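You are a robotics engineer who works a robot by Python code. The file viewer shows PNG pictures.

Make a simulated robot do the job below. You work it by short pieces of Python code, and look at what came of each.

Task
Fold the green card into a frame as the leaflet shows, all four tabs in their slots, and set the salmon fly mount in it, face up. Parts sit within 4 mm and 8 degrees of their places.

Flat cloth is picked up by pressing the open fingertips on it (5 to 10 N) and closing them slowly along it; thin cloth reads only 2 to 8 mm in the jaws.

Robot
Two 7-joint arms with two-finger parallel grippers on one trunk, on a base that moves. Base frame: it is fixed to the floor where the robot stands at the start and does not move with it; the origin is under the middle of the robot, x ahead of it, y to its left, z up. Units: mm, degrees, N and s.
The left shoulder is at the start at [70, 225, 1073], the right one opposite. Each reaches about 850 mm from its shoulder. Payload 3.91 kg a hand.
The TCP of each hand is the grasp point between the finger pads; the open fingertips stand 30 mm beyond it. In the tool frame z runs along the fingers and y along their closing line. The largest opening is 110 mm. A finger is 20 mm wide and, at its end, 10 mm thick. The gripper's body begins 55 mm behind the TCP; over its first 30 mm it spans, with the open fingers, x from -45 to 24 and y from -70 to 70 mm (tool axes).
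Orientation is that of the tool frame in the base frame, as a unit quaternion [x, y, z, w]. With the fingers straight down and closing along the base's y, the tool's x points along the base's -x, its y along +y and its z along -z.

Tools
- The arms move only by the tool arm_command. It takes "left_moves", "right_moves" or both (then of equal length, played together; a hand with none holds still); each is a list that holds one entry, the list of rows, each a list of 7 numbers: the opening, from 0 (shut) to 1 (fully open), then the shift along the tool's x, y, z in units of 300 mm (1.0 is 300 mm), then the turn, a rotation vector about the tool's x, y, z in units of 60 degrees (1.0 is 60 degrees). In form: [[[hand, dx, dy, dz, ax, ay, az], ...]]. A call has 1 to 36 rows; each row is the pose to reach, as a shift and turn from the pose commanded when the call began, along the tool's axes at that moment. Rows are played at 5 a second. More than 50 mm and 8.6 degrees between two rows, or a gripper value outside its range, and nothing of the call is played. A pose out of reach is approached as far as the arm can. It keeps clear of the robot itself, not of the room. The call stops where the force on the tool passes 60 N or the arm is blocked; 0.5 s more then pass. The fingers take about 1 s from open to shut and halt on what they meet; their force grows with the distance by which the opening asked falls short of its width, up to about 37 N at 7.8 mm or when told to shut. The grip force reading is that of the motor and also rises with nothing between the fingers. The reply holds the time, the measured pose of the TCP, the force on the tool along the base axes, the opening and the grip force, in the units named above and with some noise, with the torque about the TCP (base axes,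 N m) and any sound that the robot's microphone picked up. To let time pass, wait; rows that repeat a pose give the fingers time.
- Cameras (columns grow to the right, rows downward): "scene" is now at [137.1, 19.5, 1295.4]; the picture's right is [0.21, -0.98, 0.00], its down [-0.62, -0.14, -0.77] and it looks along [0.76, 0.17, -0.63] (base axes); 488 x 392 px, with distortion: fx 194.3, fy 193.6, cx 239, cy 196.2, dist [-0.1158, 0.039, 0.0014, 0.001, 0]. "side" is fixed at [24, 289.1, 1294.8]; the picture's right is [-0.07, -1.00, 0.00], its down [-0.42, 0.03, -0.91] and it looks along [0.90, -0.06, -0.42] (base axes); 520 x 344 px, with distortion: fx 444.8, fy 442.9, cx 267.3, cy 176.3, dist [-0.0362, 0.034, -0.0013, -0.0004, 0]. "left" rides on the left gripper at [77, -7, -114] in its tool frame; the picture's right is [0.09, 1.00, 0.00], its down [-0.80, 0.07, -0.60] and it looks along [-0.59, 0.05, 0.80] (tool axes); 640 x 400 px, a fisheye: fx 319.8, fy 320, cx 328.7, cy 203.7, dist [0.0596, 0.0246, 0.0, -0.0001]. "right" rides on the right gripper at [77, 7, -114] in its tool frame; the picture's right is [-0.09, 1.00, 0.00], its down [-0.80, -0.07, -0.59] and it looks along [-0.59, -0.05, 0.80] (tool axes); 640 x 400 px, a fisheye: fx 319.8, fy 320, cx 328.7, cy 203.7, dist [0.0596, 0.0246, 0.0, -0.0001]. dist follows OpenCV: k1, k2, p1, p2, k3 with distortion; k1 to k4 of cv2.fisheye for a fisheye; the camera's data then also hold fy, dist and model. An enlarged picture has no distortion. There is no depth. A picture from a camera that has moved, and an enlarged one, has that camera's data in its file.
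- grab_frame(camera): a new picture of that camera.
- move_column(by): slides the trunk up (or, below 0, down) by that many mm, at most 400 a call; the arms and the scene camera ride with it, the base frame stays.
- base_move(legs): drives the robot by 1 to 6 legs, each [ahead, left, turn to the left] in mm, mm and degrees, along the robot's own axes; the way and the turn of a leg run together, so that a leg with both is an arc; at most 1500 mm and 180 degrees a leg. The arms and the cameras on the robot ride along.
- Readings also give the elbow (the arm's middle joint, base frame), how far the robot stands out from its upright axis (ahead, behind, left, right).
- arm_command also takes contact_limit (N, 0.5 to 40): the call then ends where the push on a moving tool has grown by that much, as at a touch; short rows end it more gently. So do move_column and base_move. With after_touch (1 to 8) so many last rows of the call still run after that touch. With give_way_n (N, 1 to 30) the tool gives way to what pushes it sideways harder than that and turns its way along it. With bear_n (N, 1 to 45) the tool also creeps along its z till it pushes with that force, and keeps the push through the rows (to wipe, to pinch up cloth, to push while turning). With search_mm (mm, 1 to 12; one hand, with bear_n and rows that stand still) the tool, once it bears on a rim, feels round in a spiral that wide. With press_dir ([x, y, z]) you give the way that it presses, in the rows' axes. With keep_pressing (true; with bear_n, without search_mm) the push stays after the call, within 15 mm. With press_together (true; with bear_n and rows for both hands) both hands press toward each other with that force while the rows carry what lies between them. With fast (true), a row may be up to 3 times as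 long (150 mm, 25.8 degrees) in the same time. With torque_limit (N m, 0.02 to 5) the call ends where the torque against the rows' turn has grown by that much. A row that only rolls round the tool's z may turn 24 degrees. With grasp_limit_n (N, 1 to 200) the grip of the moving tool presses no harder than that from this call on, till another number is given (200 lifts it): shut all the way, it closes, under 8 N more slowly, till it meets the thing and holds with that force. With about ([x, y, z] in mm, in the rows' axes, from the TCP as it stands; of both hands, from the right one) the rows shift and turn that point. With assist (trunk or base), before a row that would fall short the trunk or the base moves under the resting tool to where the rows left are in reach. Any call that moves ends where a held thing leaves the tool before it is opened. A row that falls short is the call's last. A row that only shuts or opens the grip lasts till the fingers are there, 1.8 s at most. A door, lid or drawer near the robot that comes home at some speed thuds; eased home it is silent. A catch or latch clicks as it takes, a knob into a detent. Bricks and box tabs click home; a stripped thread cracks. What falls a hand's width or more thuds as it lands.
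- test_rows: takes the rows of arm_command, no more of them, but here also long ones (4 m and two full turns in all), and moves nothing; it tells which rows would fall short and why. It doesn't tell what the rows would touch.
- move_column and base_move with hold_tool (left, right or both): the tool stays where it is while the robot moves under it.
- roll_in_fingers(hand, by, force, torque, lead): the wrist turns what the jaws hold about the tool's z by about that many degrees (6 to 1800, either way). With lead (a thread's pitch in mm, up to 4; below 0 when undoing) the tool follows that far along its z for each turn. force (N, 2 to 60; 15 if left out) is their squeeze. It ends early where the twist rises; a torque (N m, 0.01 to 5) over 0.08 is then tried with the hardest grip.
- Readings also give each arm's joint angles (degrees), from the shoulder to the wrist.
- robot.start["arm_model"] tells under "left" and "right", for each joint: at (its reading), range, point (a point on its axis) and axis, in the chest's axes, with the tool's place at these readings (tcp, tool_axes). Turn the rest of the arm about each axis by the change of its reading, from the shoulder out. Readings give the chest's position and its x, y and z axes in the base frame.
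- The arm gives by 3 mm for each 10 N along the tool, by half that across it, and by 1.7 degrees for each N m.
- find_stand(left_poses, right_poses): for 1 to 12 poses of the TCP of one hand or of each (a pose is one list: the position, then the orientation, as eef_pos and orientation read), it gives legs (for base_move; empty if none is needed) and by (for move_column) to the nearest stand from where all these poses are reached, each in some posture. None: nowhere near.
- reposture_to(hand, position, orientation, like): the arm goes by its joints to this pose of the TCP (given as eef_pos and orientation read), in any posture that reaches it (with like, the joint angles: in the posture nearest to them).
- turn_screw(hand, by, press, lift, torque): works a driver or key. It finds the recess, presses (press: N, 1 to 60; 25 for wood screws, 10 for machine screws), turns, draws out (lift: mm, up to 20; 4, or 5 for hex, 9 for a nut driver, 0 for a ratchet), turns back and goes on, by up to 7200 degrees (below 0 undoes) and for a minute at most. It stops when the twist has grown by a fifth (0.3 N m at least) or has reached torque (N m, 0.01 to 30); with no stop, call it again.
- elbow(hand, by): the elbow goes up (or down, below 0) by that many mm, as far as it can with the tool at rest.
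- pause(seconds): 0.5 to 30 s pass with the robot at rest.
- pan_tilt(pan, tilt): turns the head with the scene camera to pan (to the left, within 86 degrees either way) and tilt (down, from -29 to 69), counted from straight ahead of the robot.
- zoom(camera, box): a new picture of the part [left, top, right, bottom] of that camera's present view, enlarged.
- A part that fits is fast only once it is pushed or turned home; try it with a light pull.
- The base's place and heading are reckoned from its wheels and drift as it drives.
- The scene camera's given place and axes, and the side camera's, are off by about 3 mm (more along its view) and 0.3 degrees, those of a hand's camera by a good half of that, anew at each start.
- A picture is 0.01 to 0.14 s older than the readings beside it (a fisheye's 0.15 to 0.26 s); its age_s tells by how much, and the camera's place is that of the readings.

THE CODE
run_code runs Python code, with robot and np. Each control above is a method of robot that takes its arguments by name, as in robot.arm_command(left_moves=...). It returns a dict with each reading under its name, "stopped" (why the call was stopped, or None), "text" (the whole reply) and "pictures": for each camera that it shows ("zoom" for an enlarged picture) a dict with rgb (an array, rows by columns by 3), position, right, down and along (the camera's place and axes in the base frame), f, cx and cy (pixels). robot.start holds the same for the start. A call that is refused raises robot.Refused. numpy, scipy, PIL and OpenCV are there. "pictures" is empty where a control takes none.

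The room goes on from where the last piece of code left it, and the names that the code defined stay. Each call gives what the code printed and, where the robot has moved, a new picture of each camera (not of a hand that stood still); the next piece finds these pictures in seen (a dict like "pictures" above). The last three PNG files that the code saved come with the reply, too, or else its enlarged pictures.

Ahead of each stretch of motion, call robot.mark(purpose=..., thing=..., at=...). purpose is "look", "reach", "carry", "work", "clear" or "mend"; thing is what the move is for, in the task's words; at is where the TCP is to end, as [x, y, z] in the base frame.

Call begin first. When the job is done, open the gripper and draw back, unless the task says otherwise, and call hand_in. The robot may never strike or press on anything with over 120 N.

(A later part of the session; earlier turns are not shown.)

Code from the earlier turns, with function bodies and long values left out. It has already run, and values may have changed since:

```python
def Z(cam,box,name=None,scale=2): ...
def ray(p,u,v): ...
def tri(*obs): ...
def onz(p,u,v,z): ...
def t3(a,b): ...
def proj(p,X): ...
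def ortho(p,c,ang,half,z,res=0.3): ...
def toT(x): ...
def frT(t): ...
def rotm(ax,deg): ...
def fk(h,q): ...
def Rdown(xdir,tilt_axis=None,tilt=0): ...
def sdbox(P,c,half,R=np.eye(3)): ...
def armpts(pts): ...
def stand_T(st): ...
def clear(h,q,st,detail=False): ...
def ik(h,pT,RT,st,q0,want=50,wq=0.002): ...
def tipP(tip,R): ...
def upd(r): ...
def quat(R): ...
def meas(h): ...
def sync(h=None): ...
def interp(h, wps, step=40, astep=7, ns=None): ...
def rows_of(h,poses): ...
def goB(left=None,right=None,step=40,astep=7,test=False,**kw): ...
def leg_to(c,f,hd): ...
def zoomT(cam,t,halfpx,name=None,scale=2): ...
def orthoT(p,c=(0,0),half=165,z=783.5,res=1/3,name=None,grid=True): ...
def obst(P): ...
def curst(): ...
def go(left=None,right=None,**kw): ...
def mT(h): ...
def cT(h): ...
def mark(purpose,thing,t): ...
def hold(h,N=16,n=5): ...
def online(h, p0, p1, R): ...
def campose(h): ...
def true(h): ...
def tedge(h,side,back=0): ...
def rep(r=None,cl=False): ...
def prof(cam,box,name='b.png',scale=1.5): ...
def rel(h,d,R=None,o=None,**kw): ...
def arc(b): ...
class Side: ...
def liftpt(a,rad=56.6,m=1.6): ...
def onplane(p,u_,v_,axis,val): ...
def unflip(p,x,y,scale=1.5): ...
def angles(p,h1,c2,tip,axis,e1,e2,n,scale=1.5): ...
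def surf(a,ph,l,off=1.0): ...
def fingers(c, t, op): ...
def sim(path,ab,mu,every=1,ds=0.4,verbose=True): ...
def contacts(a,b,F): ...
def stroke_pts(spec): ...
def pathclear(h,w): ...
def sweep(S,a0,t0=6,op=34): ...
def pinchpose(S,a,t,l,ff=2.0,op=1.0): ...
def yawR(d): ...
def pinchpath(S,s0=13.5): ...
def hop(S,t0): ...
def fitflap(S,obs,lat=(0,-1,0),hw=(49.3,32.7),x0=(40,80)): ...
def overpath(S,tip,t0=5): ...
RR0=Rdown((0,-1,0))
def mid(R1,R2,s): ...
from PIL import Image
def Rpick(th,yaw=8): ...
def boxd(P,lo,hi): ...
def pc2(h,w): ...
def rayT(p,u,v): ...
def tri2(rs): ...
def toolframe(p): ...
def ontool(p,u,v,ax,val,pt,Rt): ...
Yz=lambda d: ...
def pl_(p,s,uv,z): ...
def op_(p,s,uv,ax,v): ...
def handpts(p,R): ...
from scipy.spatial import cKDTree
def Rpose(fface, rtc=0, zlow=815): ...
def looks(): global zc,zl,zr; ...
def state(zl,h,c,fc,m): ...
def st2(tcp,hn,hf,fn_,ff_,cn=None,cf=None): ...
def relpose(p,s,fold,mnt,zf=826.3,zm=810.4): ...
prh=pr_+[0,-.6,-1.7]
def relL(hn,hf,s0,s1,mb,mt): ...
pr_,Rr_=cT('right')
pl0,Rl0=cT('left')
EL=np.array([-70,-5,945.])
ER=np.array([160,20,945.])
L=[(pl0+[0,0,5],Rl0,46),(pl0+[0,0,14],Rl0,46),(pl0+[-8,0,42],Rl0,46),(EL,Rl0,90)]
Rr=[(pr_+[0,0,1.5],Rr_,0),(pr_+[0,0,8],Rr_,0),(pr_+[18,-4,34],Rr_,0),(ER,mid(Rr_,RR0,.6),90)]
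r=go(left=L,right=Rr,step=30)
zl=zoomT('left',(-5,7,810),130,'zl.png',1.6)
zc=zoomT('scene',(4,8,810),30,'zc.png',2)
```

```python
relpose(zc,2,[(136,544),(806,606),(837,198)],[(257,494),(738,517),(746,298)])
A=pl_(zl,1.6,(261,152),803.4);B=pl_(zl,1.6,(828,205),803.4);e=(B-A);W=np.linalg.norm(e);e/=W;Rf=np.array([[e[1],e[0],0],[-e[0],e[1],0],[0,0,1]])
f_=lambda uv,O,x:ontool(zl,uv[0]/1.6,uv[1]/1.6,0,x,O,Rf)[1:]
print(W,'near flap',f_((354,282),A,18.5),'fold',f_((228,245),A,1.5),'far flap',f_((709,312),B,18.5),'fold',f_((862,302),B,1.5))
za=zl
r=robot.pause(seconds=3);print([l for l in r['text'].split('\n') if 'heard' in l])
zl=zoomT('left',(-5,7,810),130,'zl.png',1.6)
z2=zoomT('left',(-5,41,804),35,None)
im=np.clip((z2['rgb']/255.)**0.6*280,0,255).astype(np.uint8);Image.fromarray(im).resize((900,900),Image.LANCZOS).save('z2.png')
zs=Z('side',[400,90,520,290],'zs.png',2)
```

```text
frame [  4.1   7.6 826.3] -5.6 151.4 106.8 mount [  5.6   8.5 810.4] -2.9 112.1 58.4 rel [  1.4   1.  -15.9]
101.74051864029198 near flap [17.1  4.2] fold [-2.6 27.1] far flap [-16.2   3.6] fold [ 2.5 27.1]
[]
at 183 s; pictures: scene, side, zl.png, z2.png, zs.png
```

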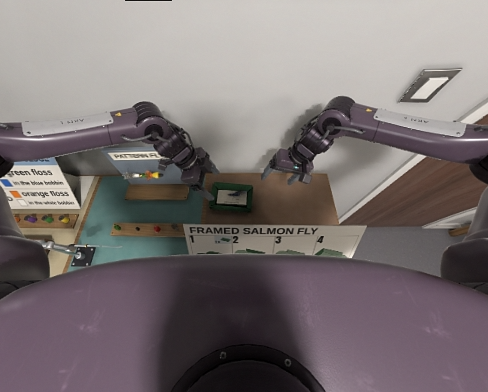

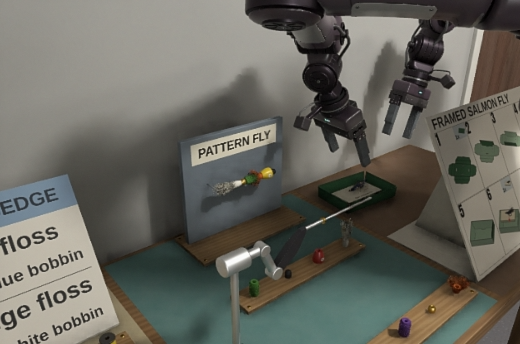

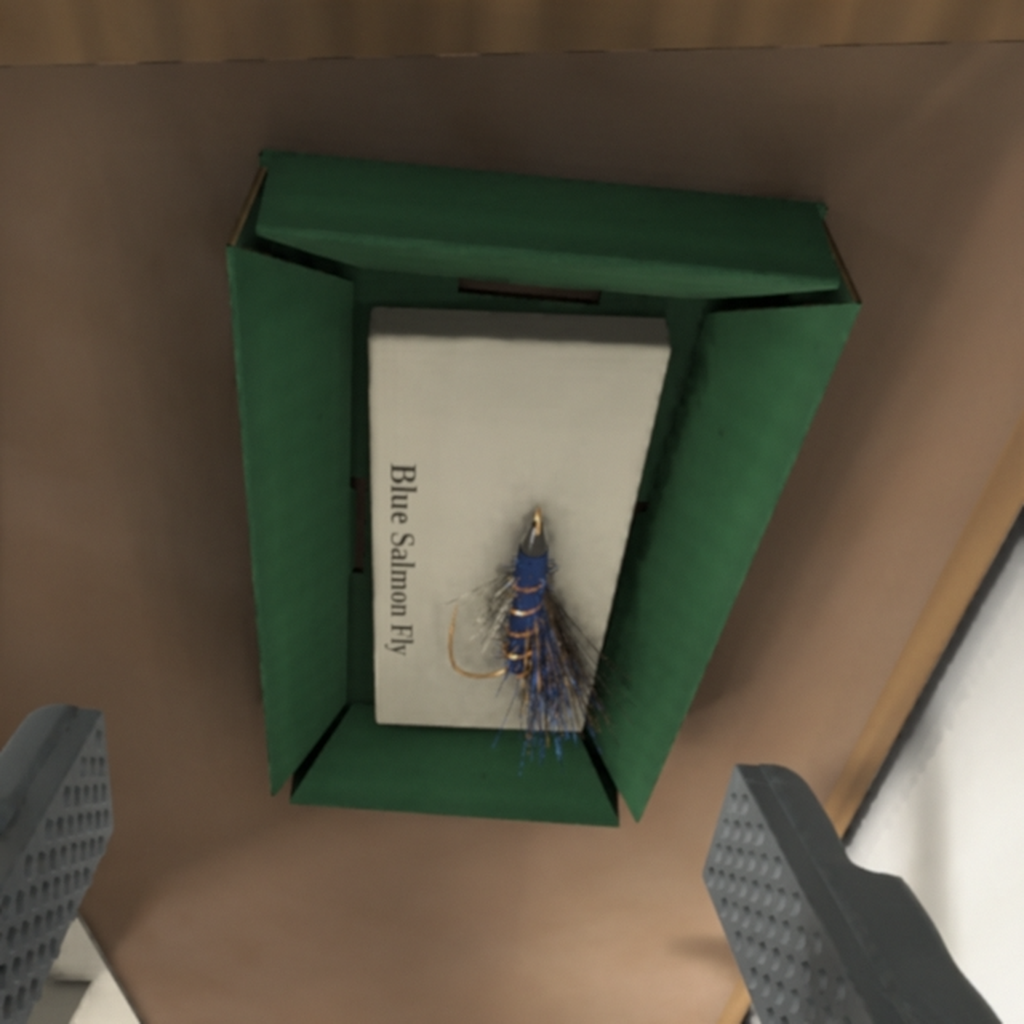

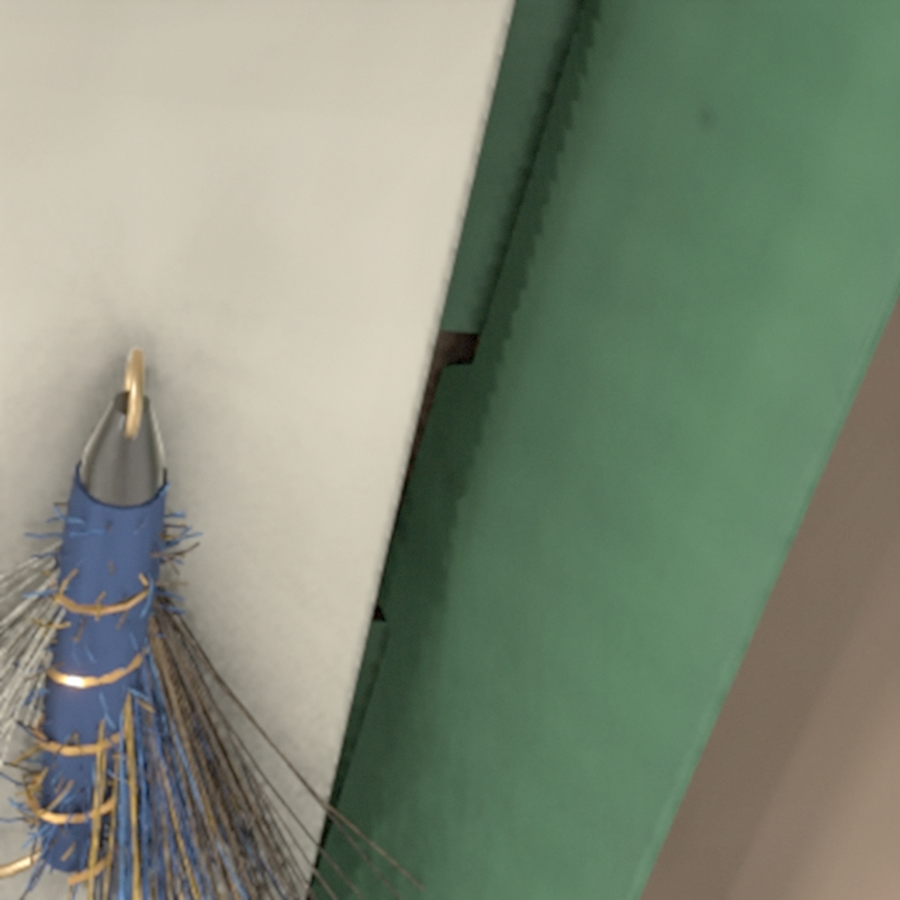

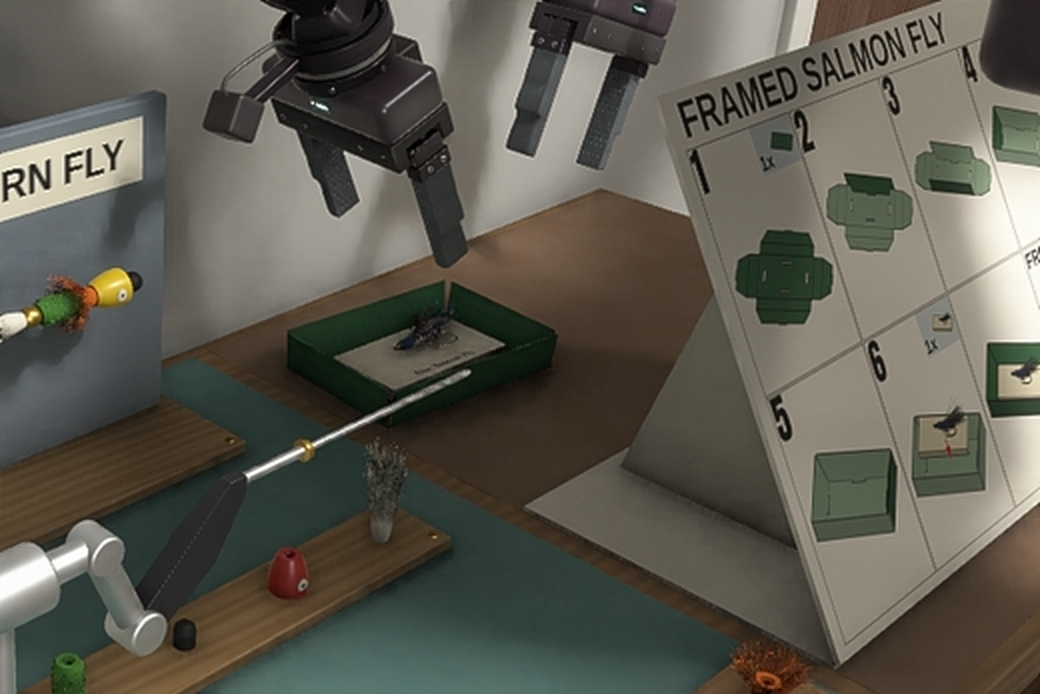

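Request:
hand_in()

```text
Handed in.
```

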